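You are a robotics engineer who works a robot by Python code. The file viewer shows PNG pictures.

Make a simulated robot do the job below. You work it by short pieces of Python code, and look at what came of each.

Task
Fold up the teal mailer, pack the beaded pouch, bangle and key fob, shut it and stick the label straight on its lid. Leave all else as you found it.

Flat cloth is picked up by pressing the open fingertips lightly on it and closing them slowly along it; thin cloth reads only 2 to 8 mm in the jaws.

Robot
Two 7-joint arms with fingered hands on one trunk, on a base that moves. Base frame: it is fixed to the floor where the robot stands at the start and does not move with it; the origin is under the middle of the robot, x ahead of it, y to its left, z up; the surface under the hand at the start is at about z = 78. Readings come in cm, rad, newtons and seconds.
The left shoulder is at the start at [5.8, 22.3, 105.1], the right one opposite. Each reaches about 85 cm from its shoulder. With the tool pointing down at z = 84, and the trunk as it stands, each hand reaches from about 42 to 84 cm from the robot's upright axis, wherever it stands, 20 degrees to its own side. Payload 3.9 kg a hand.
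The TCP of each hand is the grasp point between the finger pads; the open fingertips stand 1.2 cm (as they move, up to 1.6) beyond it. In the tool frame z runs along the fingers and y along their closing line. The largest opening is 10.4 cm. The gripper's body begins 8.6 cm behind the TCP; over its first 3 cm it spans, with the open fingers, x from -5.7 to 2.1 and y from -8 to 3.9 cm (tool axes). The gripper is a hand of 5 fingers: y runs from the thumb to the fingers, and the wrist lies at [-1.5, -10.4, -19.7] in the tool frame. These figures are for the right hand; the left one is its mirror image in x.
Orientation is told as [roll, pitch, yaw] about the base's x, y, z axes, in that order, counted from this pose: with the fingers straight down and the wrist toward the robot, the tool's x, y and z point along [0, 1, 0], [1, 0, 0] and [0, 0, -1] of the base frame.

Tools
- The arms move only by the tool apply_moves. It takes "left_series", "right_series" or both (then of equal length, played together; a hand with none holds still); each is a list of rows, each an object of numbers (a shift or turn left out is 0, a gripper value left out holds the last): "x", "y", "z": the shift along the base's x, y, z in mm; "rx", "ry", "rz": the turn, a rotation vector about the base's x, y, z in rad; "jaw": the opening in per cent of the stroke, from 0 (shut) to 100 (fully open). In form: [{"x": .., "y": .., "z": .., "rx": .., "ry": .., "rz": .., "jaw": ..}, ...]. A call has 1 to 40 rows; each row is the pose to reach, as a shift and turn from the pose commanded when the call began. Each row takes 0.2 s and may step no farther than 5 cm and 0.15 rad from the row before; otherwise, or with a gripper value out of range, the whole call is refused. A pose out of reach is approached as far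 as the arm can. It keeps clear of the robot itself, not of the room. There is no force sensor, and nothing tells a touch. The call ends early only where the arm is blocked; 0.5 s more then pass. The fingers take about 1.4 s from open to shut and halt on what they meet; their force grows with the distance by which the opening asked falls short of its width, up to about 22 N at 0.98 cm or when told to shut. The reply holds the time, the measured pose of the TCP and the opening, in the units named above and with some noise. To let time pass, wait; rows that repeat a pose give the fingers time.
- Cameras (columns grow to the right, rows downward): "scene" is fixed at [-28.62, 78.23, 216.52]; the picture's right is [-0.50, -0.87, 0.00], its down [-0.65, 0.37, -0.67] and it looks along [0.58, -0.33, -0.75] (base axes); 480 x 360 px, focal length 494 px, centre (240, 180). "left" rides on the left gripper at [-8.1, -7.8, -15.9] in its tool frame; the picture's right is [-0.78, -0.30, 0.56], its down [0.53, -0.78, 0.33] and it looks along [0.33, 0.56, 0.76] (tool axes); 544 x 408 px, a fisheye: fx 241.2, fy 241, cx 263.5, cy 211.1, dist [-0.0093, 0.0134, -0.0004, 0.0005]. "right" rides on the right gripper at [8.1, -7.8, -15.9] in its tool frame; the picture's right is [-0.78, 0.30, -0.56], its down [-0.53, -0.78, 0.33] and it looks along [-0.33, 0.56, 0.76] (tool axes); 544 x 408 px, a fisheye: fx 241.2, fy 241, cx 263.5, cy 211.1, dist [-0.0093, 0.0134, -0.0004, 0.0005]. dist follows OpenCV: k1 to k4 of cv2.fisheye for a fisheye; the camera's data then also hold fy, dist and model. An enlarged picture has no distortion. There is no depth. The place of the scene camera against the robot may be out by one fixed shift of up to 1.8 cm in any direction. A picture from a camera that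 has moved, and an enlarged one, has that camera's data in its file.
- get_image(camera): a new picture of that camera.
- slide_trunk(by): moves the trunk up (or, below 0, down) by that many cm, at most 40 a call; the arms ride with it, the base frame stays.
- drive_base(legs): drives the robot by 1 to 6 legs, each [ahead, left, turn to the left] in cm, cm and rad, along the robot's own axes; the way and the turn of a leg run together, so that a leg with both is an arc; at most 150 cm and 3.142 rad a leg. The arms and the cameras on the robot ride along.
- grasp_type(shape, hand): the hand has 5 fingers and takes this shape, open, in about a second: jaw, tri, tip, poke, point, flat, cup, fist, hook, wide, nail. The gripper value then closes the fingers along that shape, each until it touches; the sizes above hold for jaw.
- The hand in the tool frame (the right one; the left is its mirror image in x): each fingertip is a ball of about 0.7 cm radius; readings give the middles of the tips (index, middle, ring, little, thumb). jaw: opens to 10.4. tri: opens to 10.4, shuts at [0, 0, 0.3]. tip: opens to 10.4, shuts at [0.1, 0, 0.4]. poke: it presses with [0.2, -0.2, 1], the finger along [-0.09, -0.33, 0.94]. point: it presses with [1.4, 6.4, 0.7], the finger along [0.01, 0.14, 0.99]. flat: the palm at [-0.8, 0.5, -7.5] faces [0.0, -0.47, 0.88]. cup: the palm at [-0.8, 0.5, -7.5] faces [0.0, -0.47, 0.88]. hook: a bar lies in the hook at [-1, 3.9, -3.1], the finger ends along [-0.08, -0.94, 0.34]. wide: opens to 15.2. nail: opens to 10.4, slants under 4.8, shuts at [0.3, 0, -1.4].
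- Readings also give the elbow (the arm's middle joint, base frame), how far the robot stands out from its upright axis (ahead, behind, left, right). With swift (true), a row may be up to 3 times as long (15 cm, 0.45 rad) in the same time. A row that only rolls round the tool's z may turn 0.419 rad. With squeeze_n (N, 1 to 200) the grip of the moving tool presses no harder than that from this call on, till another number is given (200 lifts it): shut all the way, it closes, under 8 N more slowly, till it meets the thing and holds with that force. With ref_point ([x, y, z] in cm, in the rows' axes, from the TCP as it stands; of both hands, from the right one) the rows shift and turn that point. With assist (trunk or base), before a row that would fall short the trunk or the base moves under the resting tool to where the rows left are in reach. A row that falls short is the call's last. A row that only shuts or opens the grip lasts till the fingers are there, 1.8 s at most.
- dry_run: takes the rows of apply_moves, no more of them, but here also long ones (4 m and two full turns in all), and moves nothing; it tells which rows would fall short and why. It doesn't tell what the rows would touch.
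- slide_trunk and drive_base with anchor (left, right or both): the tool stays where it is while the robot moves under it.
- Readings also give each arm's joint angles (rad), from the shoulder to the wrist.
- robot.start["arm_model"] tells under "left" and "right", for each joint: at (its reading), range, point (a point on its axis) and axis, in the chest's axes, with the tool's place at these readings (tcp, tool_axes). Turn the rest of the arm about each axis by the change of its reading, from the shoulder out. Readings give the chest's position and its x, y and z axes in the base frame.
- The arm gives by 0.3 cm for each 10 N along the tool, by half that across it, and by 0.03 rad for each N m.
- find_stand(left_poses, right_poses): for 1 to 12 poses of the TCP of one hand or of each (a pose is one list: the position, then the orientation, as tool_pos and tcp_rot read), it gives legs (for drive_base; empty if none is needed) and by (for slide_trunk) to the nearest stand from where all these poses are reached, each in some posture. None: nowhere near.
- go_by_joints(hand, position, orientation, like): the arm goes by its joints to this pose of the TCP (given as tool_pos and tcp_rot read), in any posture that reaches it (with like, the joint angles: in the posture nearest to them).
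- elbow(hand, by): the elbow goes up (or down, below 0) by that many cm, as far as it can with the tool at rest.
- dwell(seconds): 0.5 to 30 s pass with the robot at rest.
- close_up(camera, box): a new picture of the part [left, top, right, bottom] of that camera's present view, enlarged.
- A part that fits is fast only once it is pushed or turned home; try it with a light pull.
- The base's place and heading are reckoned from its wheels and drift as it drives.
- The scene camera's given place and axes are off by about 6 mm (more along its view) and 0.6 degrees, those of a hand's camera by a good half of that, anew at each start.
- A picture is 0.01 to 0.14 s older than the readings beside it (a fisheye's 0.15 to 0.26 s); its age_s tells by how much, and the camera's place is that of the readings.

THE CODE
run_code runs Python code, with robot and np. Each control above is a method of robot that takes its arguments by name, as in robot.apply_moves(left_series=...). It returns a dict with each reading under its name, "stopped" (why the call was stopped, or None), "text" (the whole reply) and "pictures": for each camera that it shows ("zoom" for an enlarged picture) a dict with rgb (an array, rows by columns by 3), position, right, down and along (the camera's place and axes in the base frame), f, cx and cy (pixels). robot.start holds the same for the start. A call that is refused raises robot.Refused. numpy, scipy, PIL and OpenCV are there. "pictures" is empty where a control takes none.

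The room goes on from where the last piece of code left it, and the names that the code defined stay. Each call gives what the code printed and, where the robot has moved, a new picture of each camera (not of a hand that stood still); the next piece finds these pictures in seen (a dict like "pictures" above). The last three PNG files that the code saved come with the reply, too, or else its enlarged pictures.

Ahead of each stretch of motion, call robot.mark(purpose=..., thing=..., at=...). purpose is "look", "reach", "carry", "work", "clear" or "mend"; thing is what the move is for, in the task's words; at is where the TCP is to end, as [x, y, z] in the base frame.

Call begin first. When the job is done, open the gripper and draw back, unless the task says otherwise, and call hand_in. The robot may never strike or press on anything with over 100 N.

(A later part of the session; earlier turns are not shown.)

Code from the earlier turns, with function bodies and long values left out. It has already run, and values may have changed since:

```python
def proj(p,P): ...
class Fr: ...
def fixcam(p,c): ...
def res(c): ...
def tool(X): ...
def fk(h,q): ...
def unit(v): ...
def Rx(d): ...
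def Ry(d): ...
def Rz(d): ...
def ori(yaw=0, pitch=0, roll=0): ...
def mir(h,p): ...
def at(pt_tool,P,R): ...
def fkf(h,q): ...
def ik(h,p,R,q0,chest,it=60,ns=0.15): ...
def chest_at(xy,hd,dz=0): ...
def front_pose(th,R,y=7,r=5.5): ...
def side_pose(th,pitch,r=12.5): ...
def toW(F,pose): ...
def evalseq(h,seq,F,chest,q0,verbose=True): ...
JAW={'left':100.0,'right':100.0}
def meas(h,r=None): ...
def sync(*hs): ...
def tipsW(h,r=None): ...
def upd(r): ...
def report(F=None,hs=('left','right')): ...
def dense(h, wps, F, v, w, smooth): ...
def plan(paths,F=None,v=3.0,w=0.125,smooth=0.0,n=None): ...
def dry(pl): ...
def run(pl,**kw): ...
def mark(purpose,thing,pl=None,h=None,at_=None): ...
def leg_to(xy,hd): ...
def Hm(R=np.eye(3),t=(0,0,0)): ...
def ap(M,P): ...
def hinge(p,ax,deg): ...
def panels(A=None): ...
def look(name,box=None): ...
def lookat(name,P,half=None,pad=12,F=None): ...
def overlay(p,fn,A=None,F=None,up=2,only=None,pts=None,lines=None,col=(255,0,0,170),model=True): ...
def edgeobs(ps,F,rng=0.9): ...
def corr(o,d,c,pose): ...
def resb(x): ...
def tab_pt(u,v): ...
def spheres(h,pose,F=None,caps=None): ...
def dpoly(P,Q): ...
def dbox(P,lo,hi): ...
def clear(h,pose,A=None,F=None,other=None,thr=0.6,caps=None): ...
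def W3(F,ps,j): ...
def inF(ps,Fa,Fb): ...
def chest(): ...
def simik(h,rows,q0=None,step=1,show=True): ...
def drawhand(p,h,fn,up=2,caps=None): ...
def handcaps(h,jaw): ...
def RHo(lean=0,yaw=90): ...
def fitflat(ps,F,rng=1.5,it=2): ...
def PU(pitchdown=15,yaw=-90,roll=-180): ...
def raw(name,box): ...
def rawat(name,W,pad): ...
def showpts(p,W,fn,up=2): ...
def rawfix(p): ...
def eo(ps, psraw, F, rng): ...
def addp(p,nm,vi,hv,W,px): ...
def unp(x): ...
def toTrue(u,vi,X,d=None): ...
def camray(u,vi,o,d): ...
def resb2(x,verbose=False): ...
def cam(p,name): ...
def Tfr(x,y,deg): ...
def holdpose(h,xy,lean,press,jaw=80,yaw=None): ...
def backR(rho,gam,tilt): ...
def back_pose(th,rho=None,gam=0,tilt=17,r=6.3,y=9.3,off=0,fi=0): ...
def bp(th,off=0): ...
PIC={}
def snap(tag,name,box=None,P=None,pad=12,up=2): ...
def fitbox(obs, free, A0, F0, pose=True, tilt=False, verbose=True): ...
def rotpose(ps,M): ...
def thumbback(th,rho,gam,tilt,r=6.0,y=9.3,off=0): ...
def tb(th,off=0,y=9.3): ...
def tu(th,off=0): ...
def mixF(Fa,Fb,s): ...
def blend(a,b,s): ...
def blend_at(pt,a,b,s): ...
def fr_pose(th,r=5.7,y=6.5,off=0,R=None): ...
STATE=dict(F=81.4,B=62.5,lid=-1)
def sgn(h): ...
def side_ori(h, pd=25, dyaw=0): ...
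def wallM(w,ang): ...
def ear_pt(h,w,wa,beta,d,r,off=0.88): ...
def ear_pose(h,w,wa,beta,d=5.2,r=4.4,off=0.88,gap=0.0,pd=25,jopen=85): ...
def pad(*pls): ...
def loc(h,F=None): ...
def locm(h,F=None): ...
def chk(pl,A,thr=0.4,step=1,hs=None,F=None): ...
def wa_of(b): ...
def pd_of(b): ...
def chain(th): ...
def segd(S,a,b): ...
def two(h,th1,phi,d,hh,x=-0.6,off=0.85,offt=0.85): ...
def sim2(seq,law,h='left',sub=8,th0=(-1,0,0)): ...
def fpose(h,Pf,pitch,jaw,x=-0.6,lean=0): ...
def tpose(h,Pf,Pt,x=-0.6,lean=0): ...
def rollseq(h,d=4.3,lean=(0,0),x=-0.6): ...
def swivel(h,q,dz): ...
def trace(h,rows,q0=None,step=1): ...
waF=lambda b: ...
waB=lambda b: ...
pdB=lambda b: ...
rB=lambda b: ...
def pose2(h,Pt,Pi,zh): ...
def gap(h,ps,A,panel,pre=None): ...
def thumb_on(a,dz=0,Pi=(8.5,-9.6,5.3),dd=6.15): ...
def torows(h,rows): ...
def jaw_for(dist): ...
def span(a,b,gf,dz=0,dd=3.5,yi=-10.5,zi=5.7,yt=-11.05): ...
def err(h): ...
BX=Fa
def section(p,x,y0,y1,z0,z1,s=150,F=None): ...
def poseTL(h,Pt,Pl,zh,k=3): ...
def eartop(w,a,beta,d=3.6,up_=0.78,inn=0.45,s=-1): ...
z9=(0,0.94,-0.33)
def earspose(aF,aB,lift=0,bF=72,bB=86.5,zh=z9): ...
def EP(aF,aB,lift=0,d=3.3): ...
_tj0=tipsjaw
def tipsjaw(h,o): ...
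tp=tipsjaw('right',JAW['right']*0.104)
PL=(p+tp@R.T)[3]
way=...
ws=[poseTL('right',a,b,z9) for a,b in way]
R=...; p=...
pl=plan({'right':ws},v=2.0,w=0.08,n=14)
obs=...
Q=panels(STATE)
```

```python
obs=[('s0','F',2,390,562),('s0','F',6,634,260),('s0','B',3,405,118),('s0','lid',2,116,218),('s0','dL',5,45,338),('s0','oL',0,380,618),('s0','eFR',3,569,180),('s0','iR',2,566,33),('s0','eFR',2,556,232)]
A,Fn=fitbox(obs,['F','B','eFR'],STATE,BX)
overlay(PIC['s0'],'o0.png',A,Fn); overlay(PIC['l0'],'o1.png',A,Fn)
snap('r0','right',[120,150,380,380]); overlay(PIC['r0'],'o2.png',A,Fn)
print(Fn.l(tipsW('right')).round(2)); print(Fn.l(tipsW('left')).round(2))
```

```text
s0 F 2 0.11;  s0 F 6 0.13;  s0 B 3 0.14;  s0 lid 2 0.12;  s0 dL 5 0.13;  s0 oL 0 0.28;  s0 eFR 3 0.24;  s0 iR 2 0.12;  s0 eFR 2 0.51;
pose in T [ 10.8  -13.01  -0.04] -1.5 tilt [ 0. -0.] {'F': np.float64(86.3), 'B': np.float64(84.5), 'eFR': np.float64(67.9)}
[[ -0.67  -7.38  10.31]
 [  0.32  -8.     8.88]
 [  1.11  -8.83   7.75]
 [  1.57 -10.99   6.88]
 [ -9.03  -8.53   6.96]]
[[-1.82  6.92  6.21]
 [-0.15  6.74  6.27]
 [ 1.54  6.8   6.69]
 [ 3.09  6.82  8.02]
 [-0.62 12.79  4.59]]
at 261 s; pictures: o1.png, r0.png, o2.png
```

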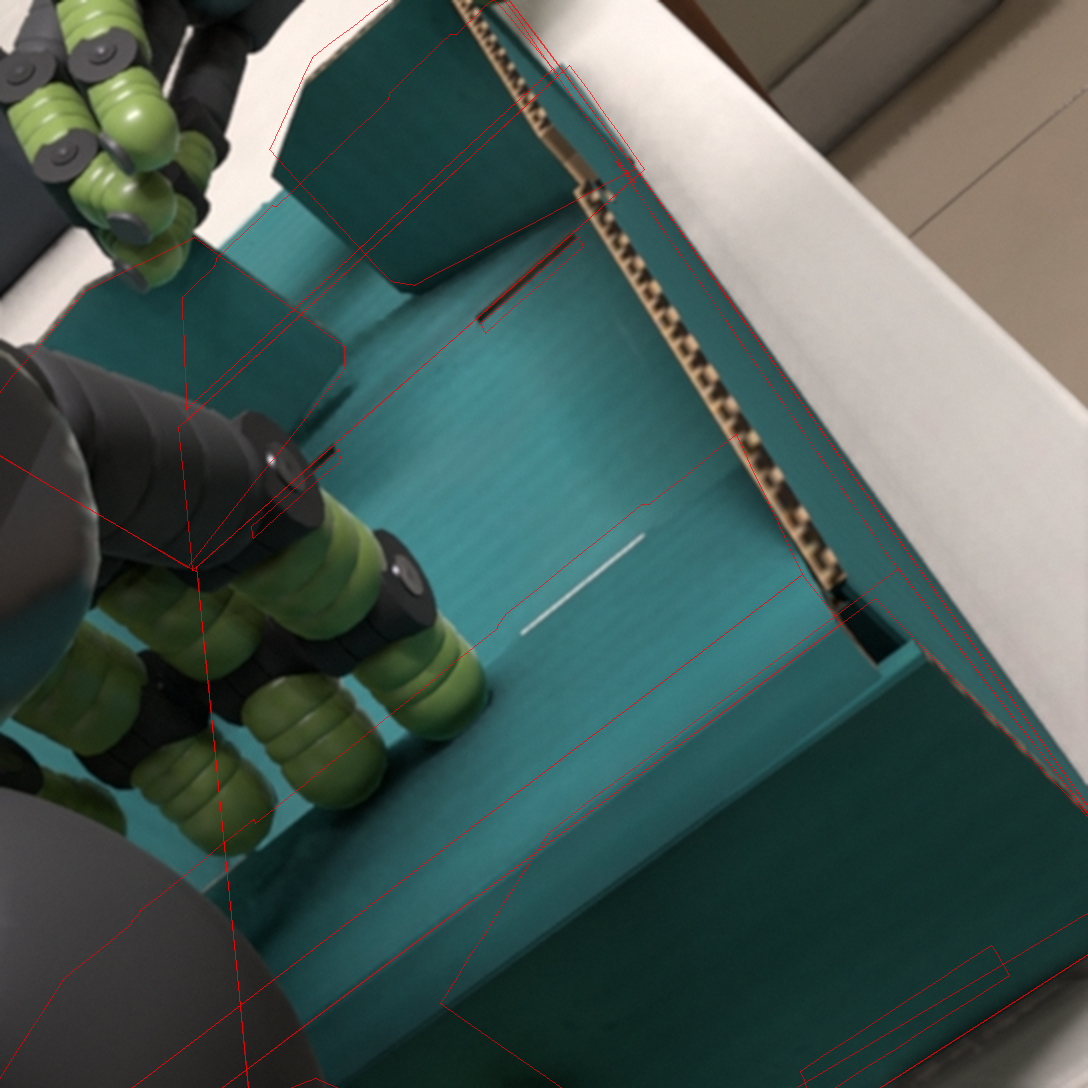

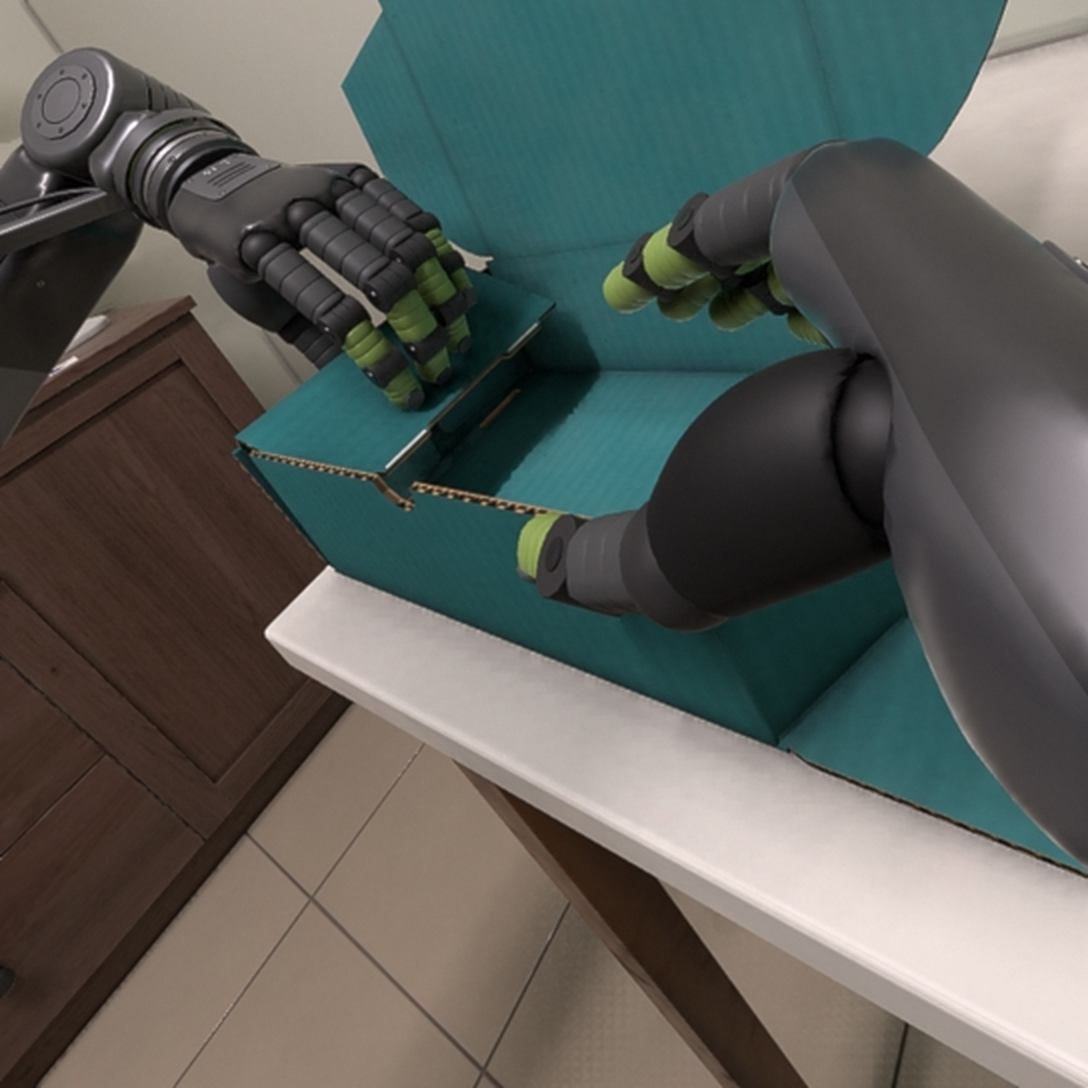

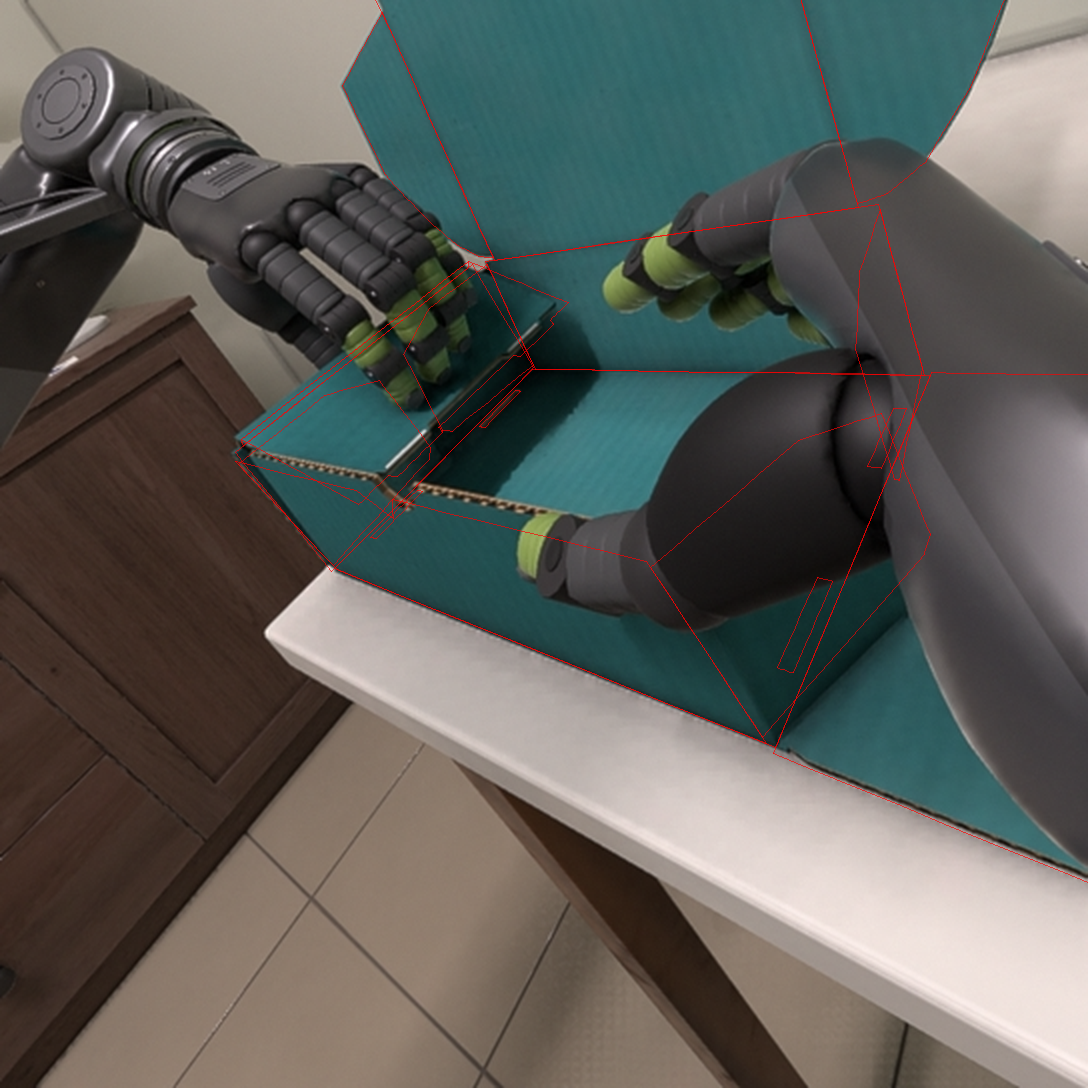

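```python
Q=panels(A); print(Q['F'].round(2))
obs2=obs[:6]+[('s0','iR',2,566,33),('s0','eFR',3,569,180),('r0','F',2,250,452),('r0','F',(2,6),480,498),('r0','F',(0,1),600,678),('r0','F',1,335,568),('r0','dL',5,343,87),('r0','B',(0,1),650,371),('l0','F',2,838,588),('l0','F',(2,6),465,0),('l0','eFR',3,274,176),('l0','eBR',3,192,236),('l0','eFR',4,307,80),
 ('r0','iL',11,378,476),('r0','iL',2,557,305),('r0','iL',0,235,437),('s0','iL',11,434,497),('s0','iL',0,362,568),('l0','oL',3,920,648)]
A,Fn=fitbox(obs2,['F','B','eFR','eBR','oL','sL','iL'],A,Fn)
overlay(PIC['s0'],'o0.png',A,Fn); overlay(PIC['l0'],'o1.png',A,Fn); overlay(PIC['r0'],'o2.png',A,Fn)
print(Fn.l(tipsW('right')).round(2)); print(Fn.l(tipsW('left')).round(2))
print(clear('right',(*meas('right'),88.2/1.04),A,Fn,thr=0.8))
```

```text
[[ -7.5  -11.3    0.1 ]
 [ -7.5   11.3    0.1 ]
 [ -7.96  11.3    7.24]
 [ -7.96   1.1    7.24]
 [ -7.89   0.     6.14]
 [ -7.96  -1.1    7.24]
 [ -7.96 -11.3    7.24]]
  s0 F 2 0.6;  s0 F 6 0.42;  s0 B 3 0.18;  s0 lid 2 0.1;  s0 dL 5 0.09;  s0 oL 0 0.23;  s0 iR 2 0.12;  s0 eFR 3 0.26;  r0 F 2 0.13;  r0 F (2, 6) 0.13;  r0 F (0, 1) 0.07;  r0 F 1 0.17;  r0 dL 5 0.09;  r0 B (0, 1) 0.01;  l0 F 2 0.06;  l0 F (2, 6) 0.09;  l0 eFR 3 0.27;  l0 eBR 3 0.0;  l0 eFR 4 0.1;  r0 iL 11 1.43;  r0 iL 2 0.12;  r0 iL 0 0.06;  s0 iL 11 0.03;  s0 iL 0 0.22;  l0 oL 3 0.17;
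pose in T [ 10.83 -13.06  -0.05] -1.5 tilt [0. 0.] {'F': np.float64(90.3), 'B': np.float64(84.5), 'eFR': np.float64(64.9), 'eBR': np.float64(78.2), 'oL': np.float64(80.2), 'sL': np.float64(49.3), 'iL': np.float64(74.8)}
[[ -0.71  -7.33  10.31]
 [  0.28  -7.95   8.88]
 [  1.07  -8.78   7.75]
 [  1.53 -10.94   6.88]
 [ -9.07  -8.47   6.96]]
[[-1.85  6.97  6.21]
 [-0.18  6.79  6.27]
 [ 1.51  6.85  6.69]
 [ 3.06  6.87  8.03]
 [-0.65 12.84  4.59]]
['eBR:f3m 0.2']
at 261 s; pictures: o0.png, o1.png, o2.png
```

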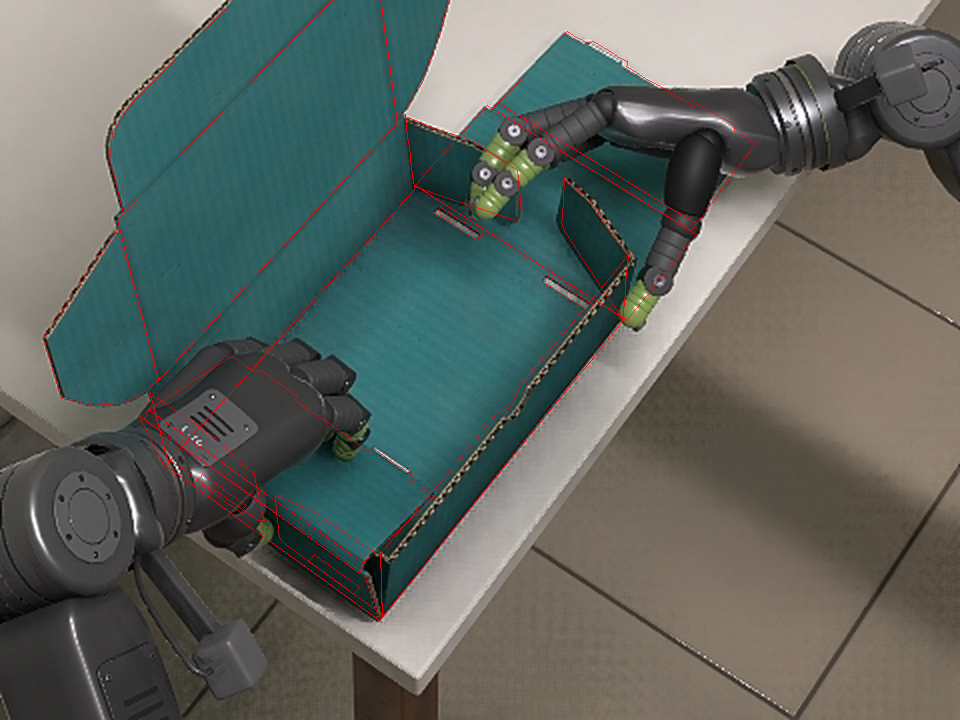

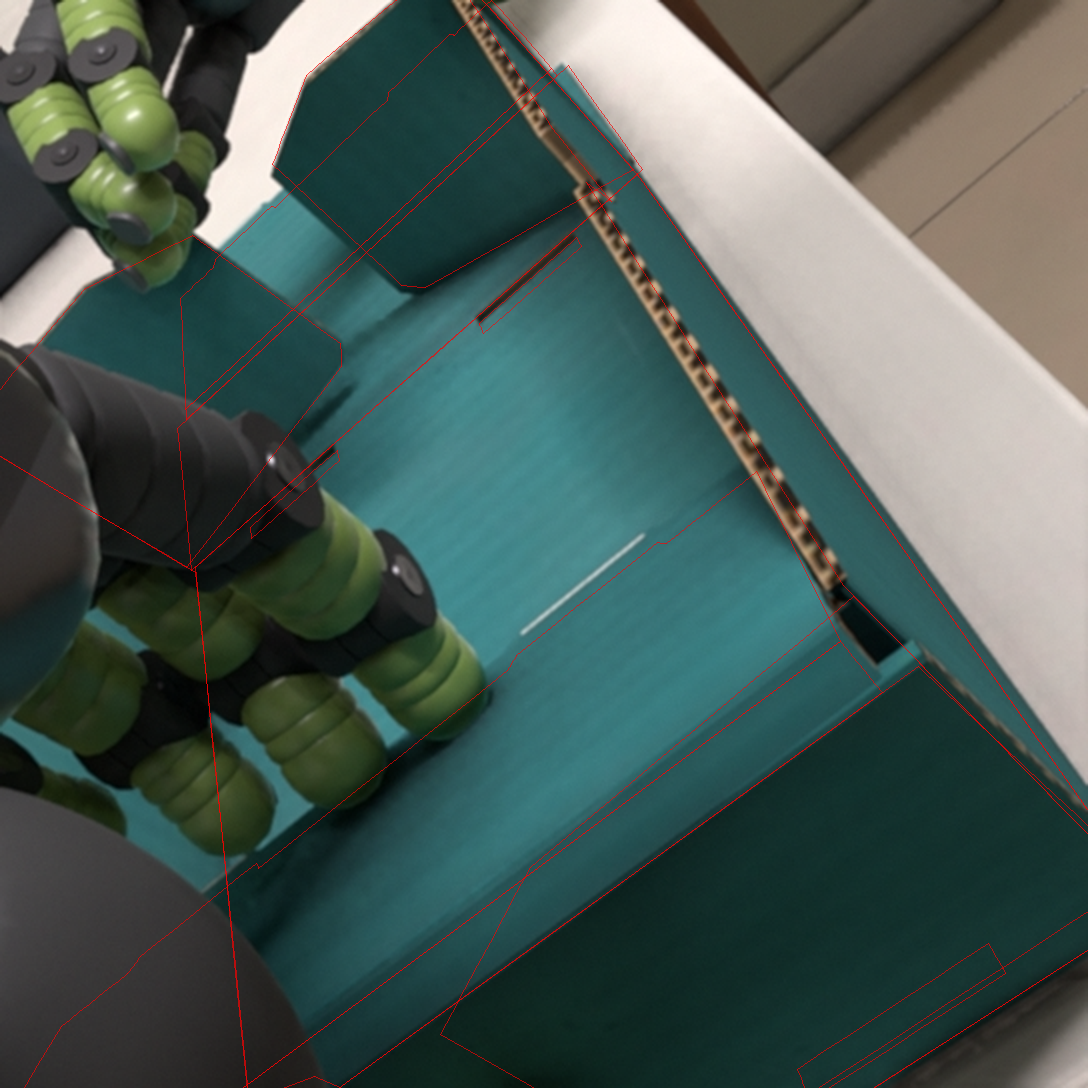

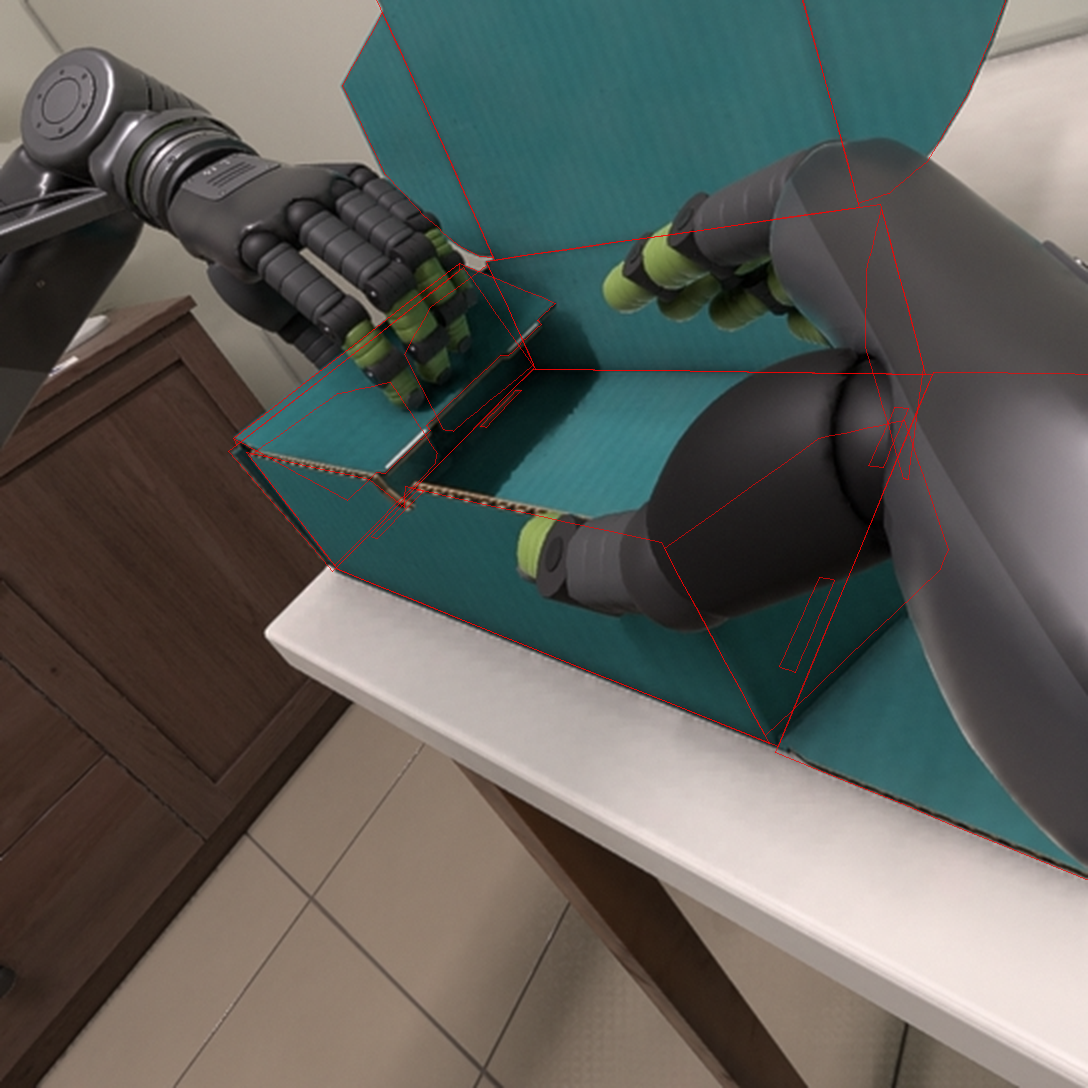

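```python
obs3=[o for o in obs2 if not(o[0]=='r0' and o[1]=='iL' and o[2]==11)]
A2,F2=fitbox(obs3,['F','B','eFR','eBR','oL','sL','iL'],A,Fn,tilt=True)
snap('l1','left',[195,105,305,215]); snap('s1','scene',[240,220,295,280]); snap('r1','right',[140,240,320,380])
```

```text
s0 F 2 0.57;  s0 F 6 0.41;  s0 B 3 0.11;  s0 lid 2 0.11;  s0 dL 5 0.03;  s0 oL 0 0.25;  s0 iR 2 0.09;  s0 eFR 3 0.21;  r0 F 2 0.14;  r0 F (2, 6) 0.18;  r0 F (0, 1) 0.05;  r0 F 1 0.18;  r0 dL 5 0.08;  r0 B (0, 1) 0.08;  l0 F 2 0.09;  l0 F (2, 6) 0.08;  l0 eFR 3 0.22;  l0 eBR 3 0.02;  l0 eFR 4 0.07;  r0 iL 2 0.07;  r0 iL 0 0.07;  s0 iL 11 0.03;  s0 iL 0 0.21;  l0 oL 3 0.17;
pose in T [ 10.83 -13.06  -0.14] -1.3 tilt [0.3 0.2] {'F': np.float64(90.0), 'B': np.float64(84.6), 'eFR': np.float64(64.2), 'eBR': np.float64(73.7), 'oL': np.float64(79.8), 'sL': np.float64(47.3), 'iL': np.float64(77.4)}
at 261 s; pictures: l1.png, s1.png, r1.png
```

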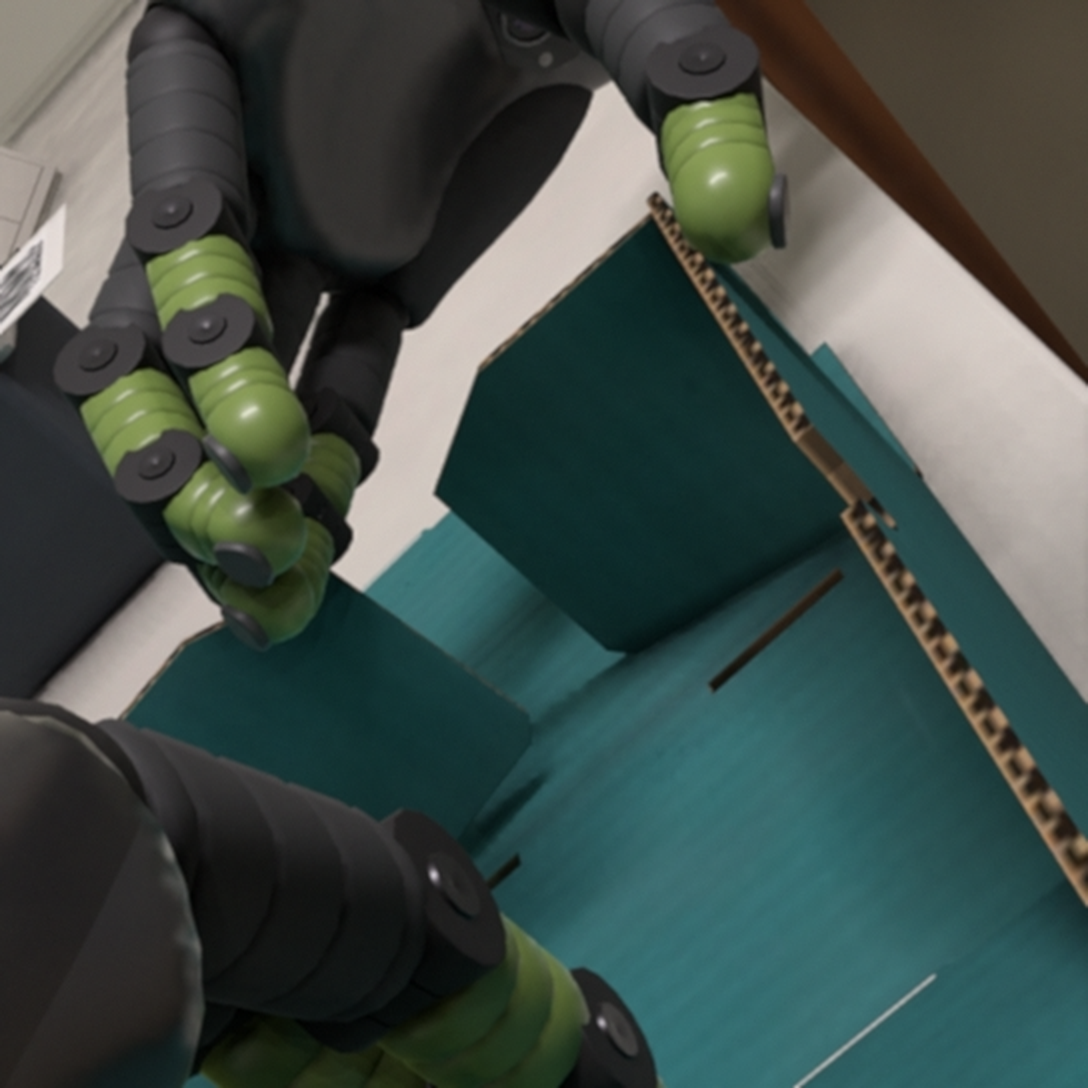

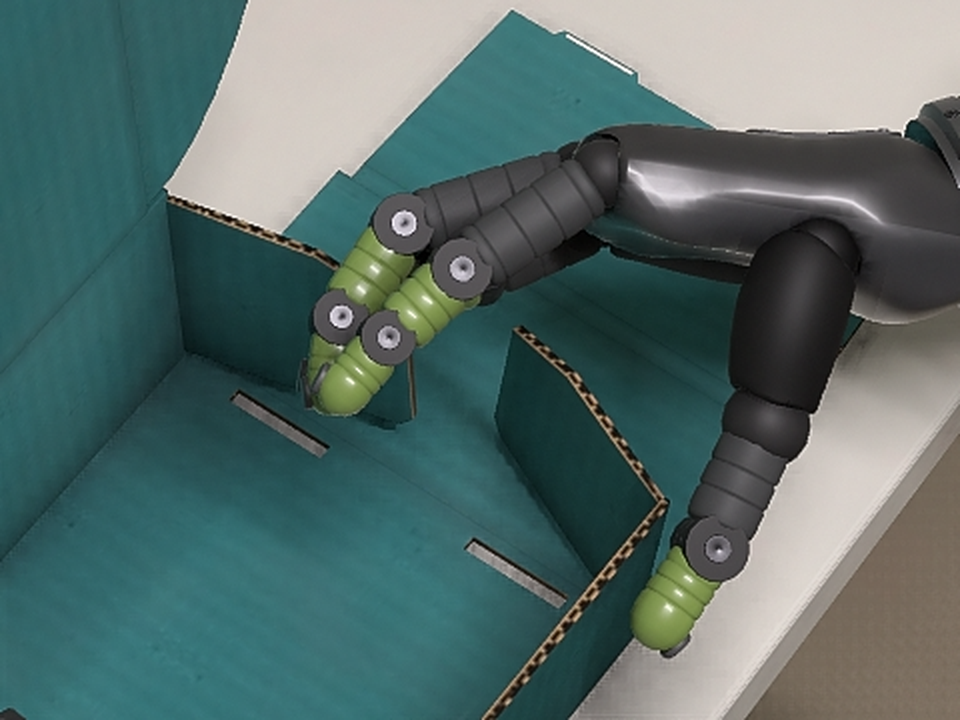

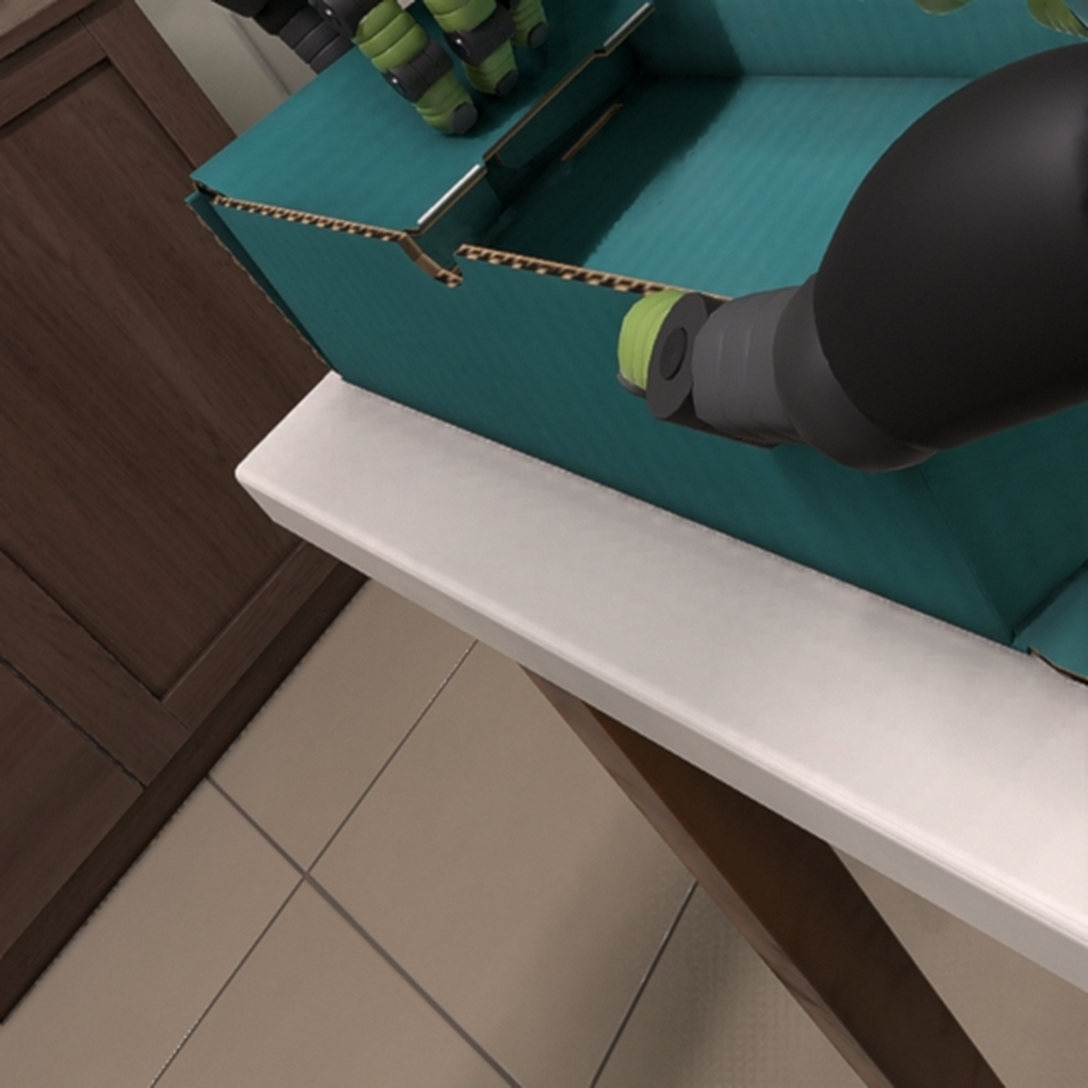

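```python
snap('s2','scene',[195,215,315,345]); overlay(PIC['s2'],'o0.png',A,Fn)
overlay(PIC['s1'],'o1.png',A,Fn,pts=Fn.l(tipsW('right'))); overlay(PIC['l1'],'o2.png',A,Fn,pts=Fn.l(tipsW('right')))
```

```text
at 261 s; pictures: o0.png, o1.png, o2.png
```

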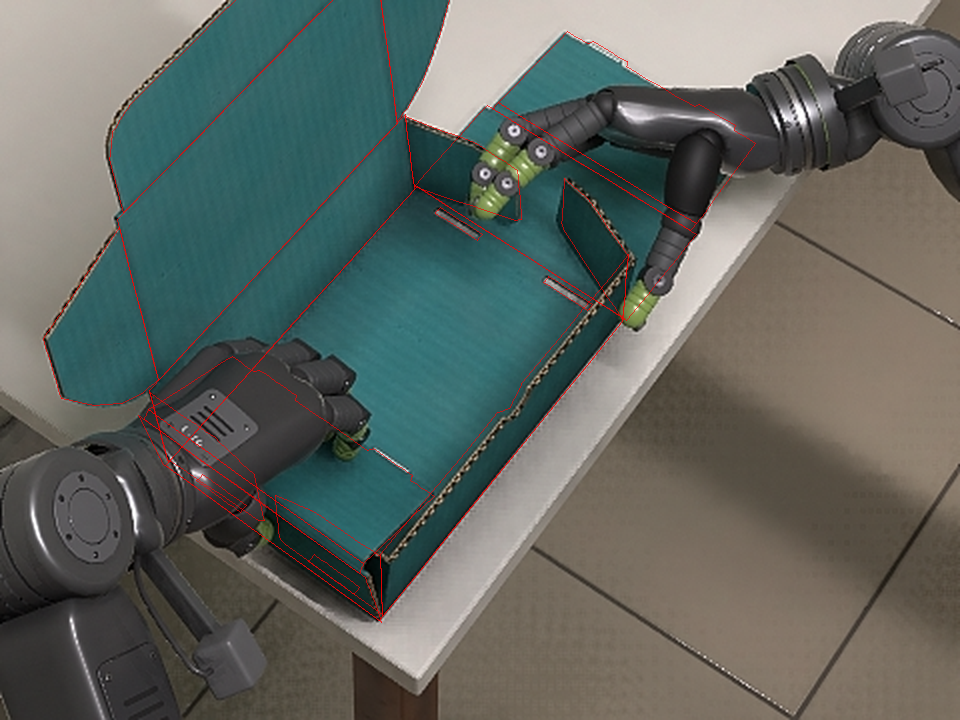

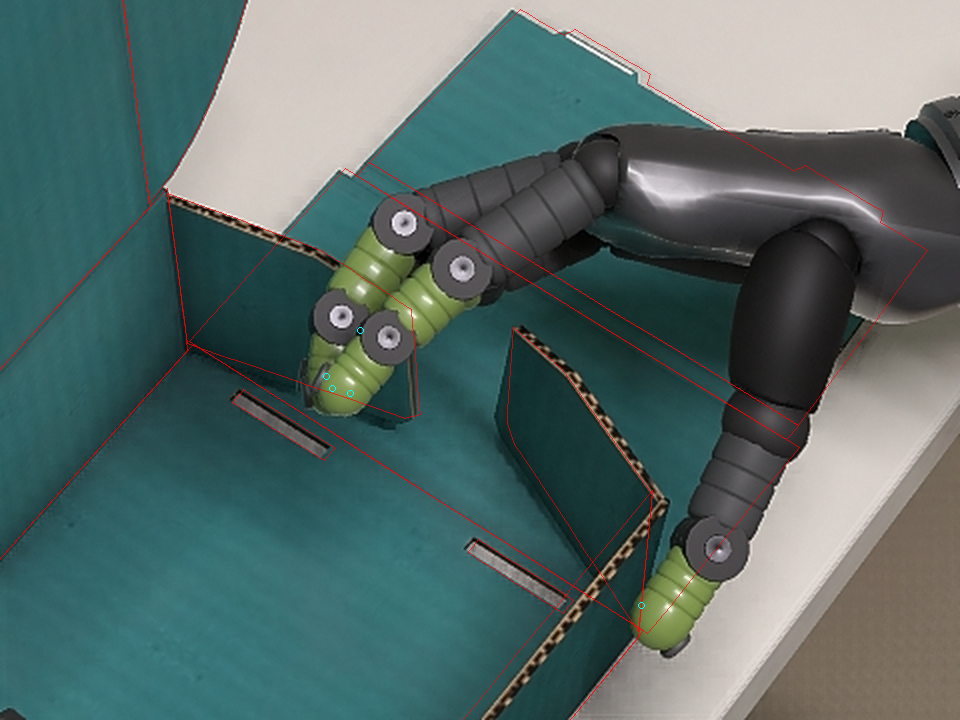

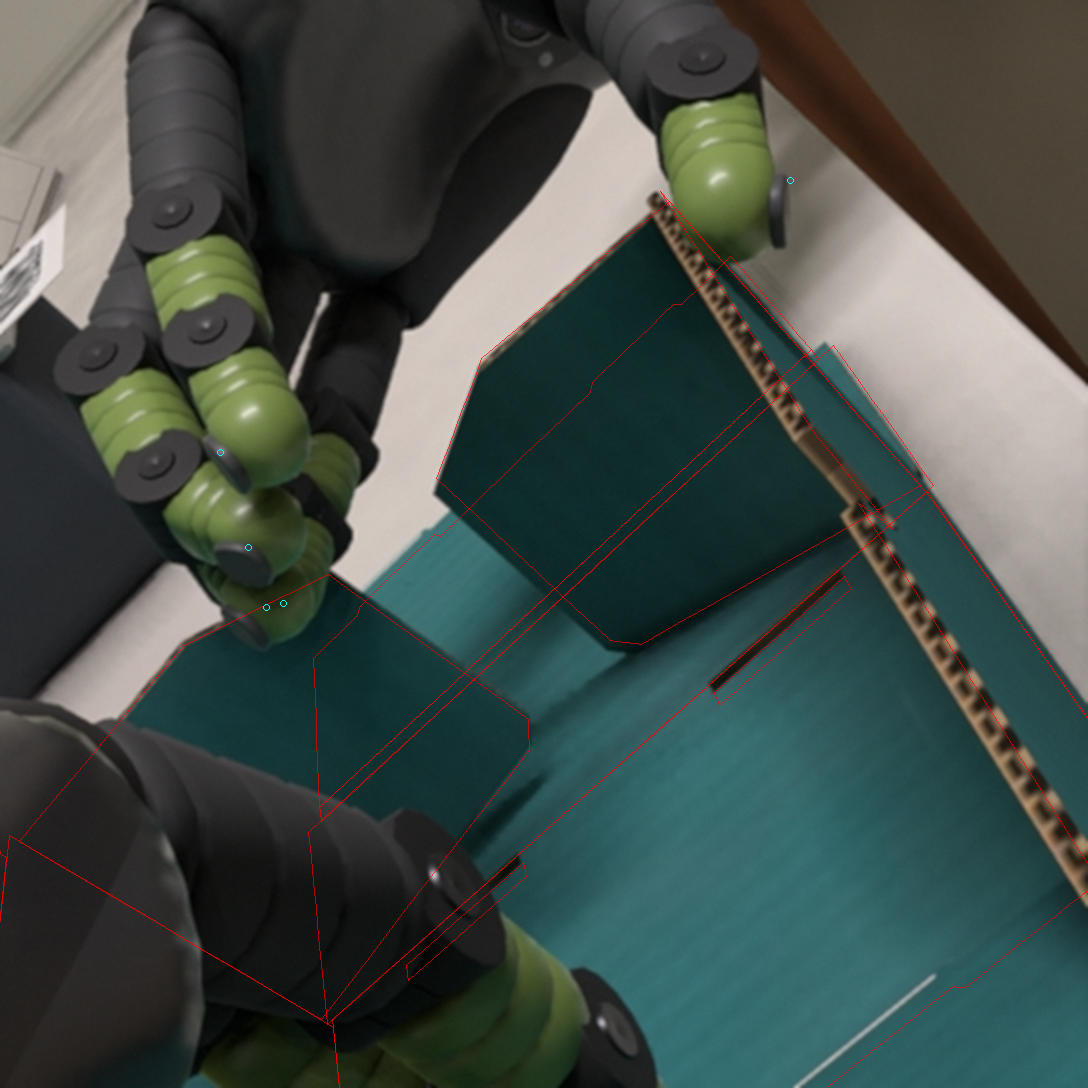

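```python
r=upd(robot.dwell(seconds=0.5)); BX_old=BX; BX=Fn; report()
snap('s2','scene',[195,215,315,345]); overlay(PIC['s2'],'o0.png',A,Fn,pts=Fn.l(tipsW('right')))
snap('l1','left',[195,105,375,285]); overlay(PIC['l1'],'o2.png',A,Fn,pts=Fn.l(tipsW('right')))
snap('r0','right',[120,150,380,380]); overlay(PIC['r0'],'o1.png',A,Fn)
```

```text
t 261.7 stopped None
left tcp [-0.98 10.    5.76] err [ 0.17 -0.18 -0.18] [ 0.009 -0.003 -0.001] open 4.75 jaw q [ 1.02  0.47 -0.55  1.53  1.65 -1.54 -0.98] elbow [-23.  38.   9.]
   tips [[-1.86, 6.98, 6.21], [-0.19, 6.8, 6.27], [1.5, 6.87, 6.69], [3.05, 6.88, 8.03], [-0.67, 12.86, 4.59]]
right tcp [-5.03 -8.5   8.43] err [-0.08  0.09  0.13] [-0.001  0.005 -0.003] open 9.6 wide q [ 0.24  0.32  0.06  2.06  1.42 -0.99  0.26] elbow [-41. -32.  -4.]
   tips [[-0.08, -7.36, 10.63], [0.57, -7.81, 9.04], [1.13, -8.75, 7.9], [1.51, -10.92, 6.9], [-10.42, -8.86, 6.48]]
at 262 s; pictures: scene, right, o2.png, r0.png, o1.png
```

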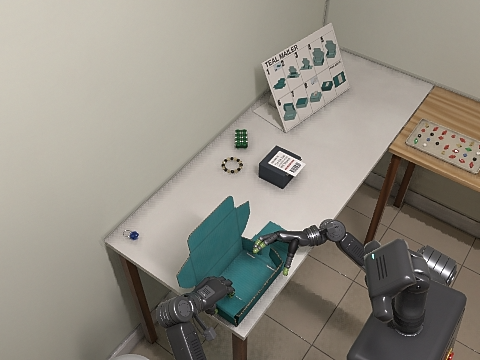

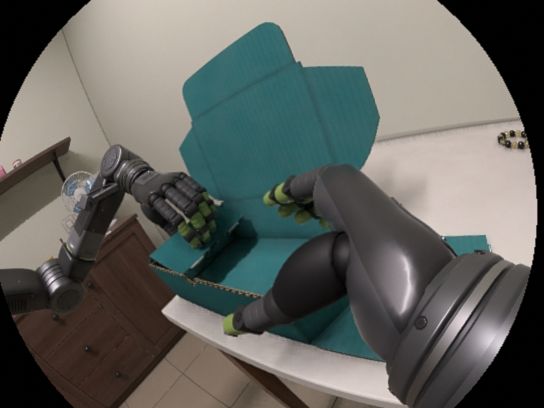

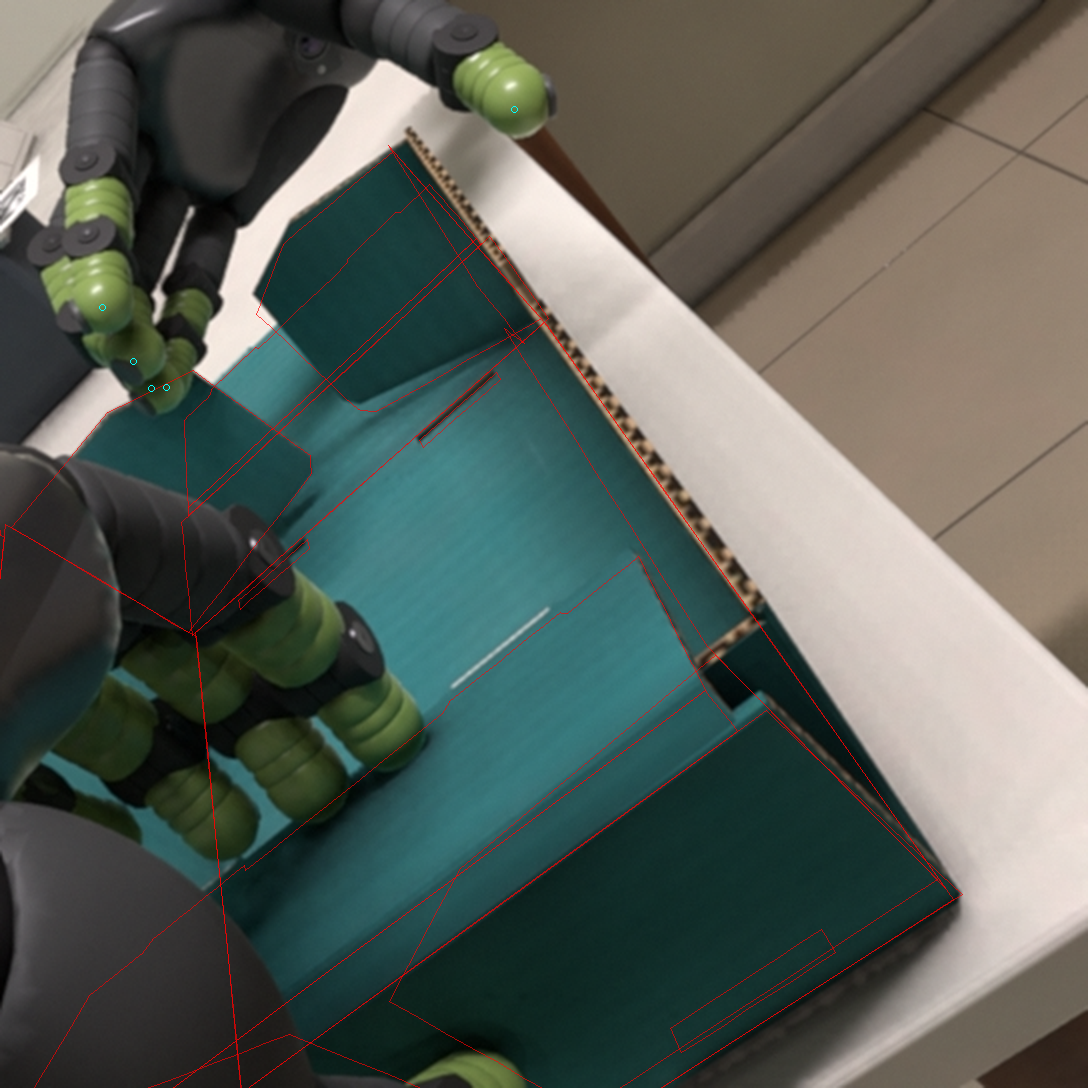

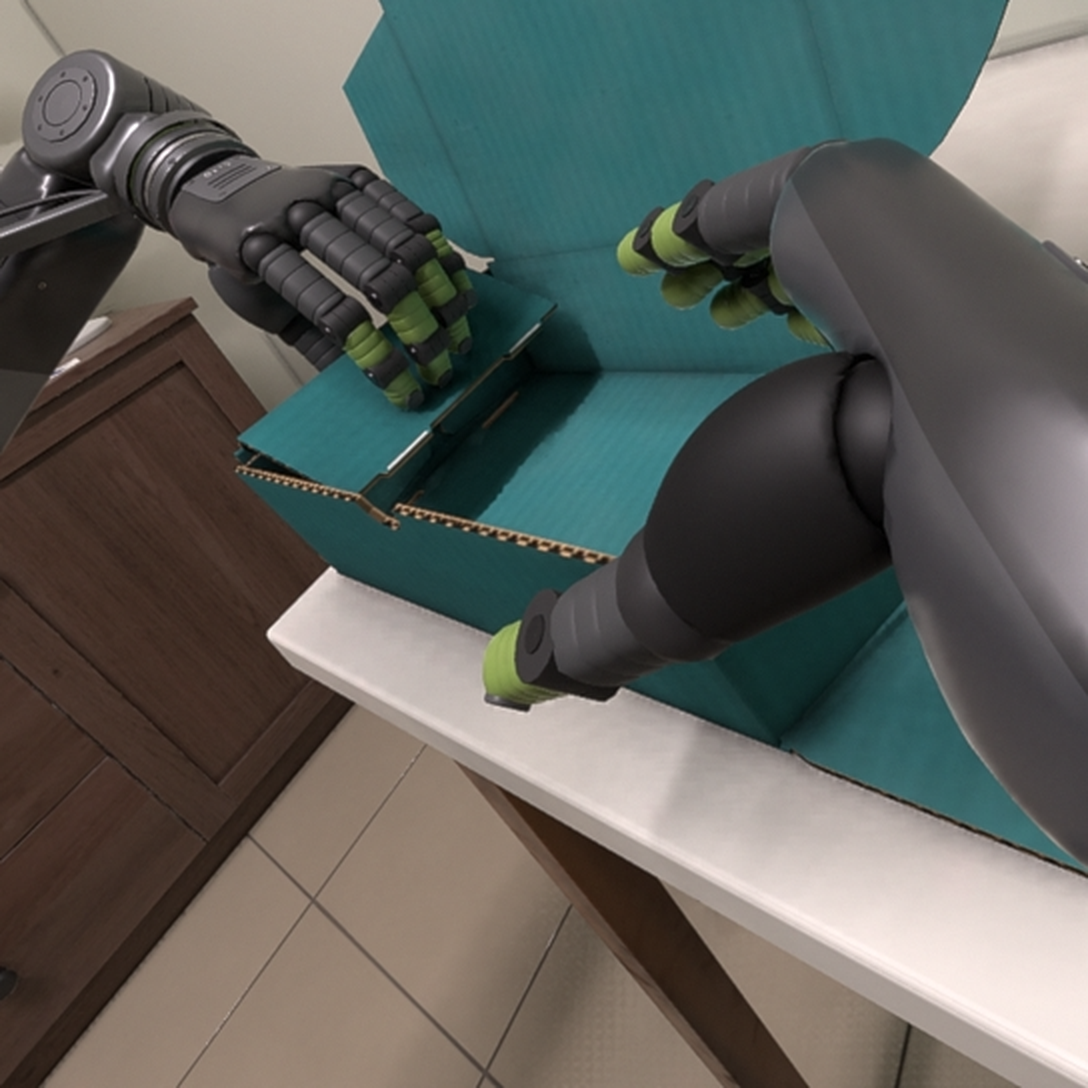

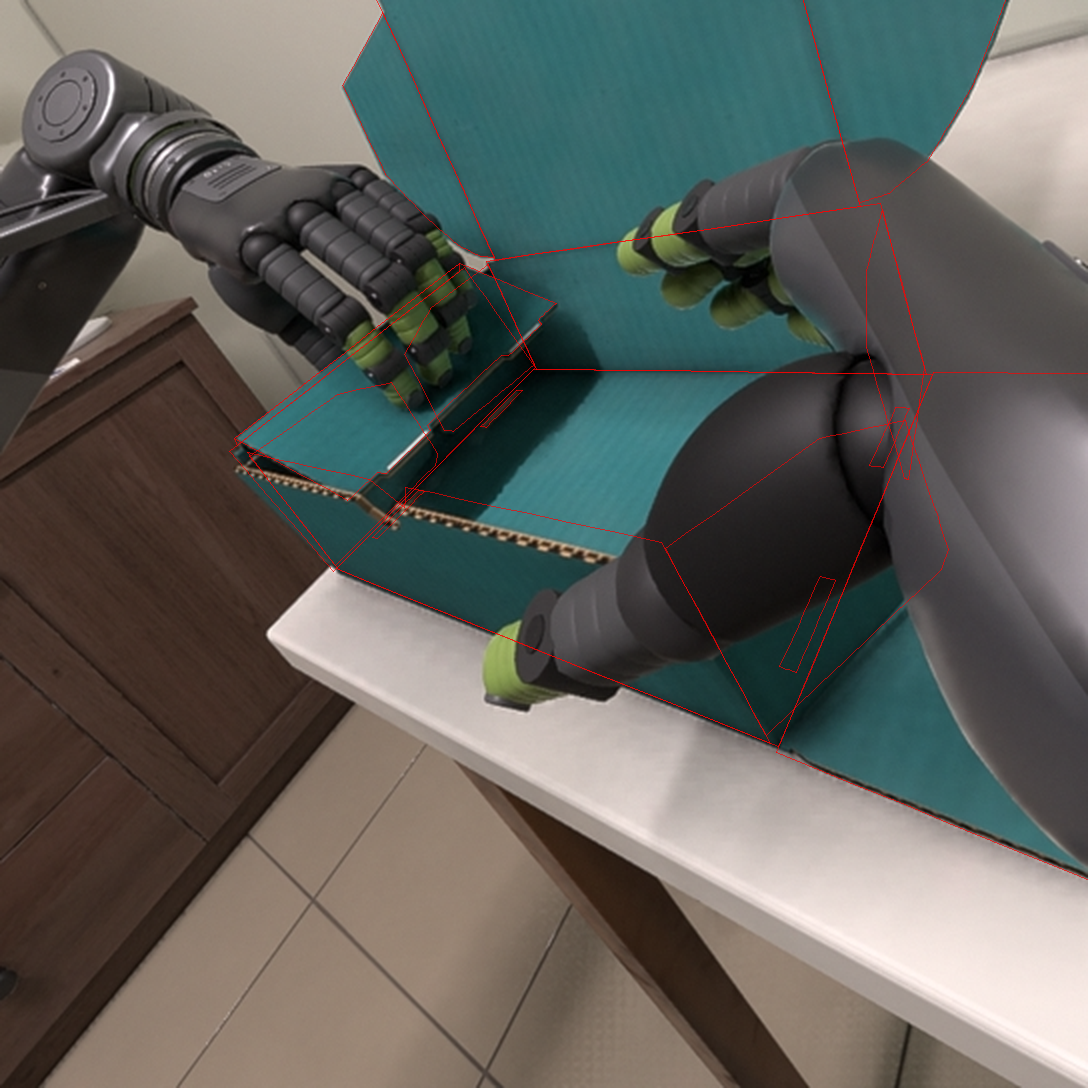

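```python
obs=[('s2','B',3,405,118),('s2','lid',2,116,218),('s2','dL',5,45,338),('s2','oL',0,380,618),('s2','iR',2,566,33),('s2','iL',11,434,497),('s2','iL',0,362,568),
 ('r0','F',2,237,468),('r0','F',(2,6),580,552),('r0','F',(0,1),700,716),('r0','F',1,337,569),('r0','dL',5,345,88),('r0','B',(0,1),650,372),('r0','iL',2,557,305),('r0','iL',0,237,438),
 ('l1','F',6,408,131),('l1','F',2,762,612),('l1','eFR',3,254,293),('l1','eBR',3,192,370),('l1','eBR',2,311,462),('l1','oL',3,765,693),('l1','oL',0,960,895),('l1','iL',11,637,557)]
A,Fn=fitbox(obs,['F','B','eFR','eBR','oL','sL','iL'],A,Fn); BX=Fn; STATE.update(A)
print(BX.l(tipsW('right')).round(2)); print(loc('right')[1].round(2))
snap('s1','scene',[240,220,295,280]); overlay(PIC['s1'],'o1.png',A,Fn,pts=Fn.l(tipsW('right')))
```

```text
s2 B 3 0.19;  s2 lid 2 0.08;  s2 dL 5 0.11;  s2 oL 0 0.23;  s2 iR 2 0.1;  s2 iL 11 0.01;  s2 iL 0 0.22;  r0 F 2 0.2;  r0 F (2, 6) 0.0;  r0 F (0, 1) 0.04;  r0 F 1 0.1;  r0 dL 5 0.16;  r0 B (0, 1) 0.07;  r0 iL 2 0.06;  r0 iL 0 0.09;  l1 F 6 0.07;  l1 F 2 0.09;  l1 eFR 3 0.02;  l1 eBR 3 0.1;  l1 eBR 2 0.11;  l1 oL 3 0.21;  l1 oL 0 0.03;  l1 iL 11 0.06;
pose in T [ 10.84 -13.05  -0.05] -1.4 tilt [0. 0.] {'F': np.float64(84.6), 'B': np.float64(84.5), 'eFR': np.float64(66.5), 'eBR': np.float64(79.9), 'oL': np.float64(80.1), 'sL': np.float64(51.9), 'iL': np.float64(72.6)}
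[[ -0.1   -7.36  10.63]
 [  0.55  -7.81   9.04]
 [  1.11  -8.76   7.9 ]
 [  1.49 -10.92   6.91]
 [-10.44  -8.85   6.49]]
[[-0.35  0.94  0.01]
 [ 0.31  0.11  0.94]
 [ 0.88  0.33 -0.33]]
at 262 s; pictures: s1.png, o1.png
```

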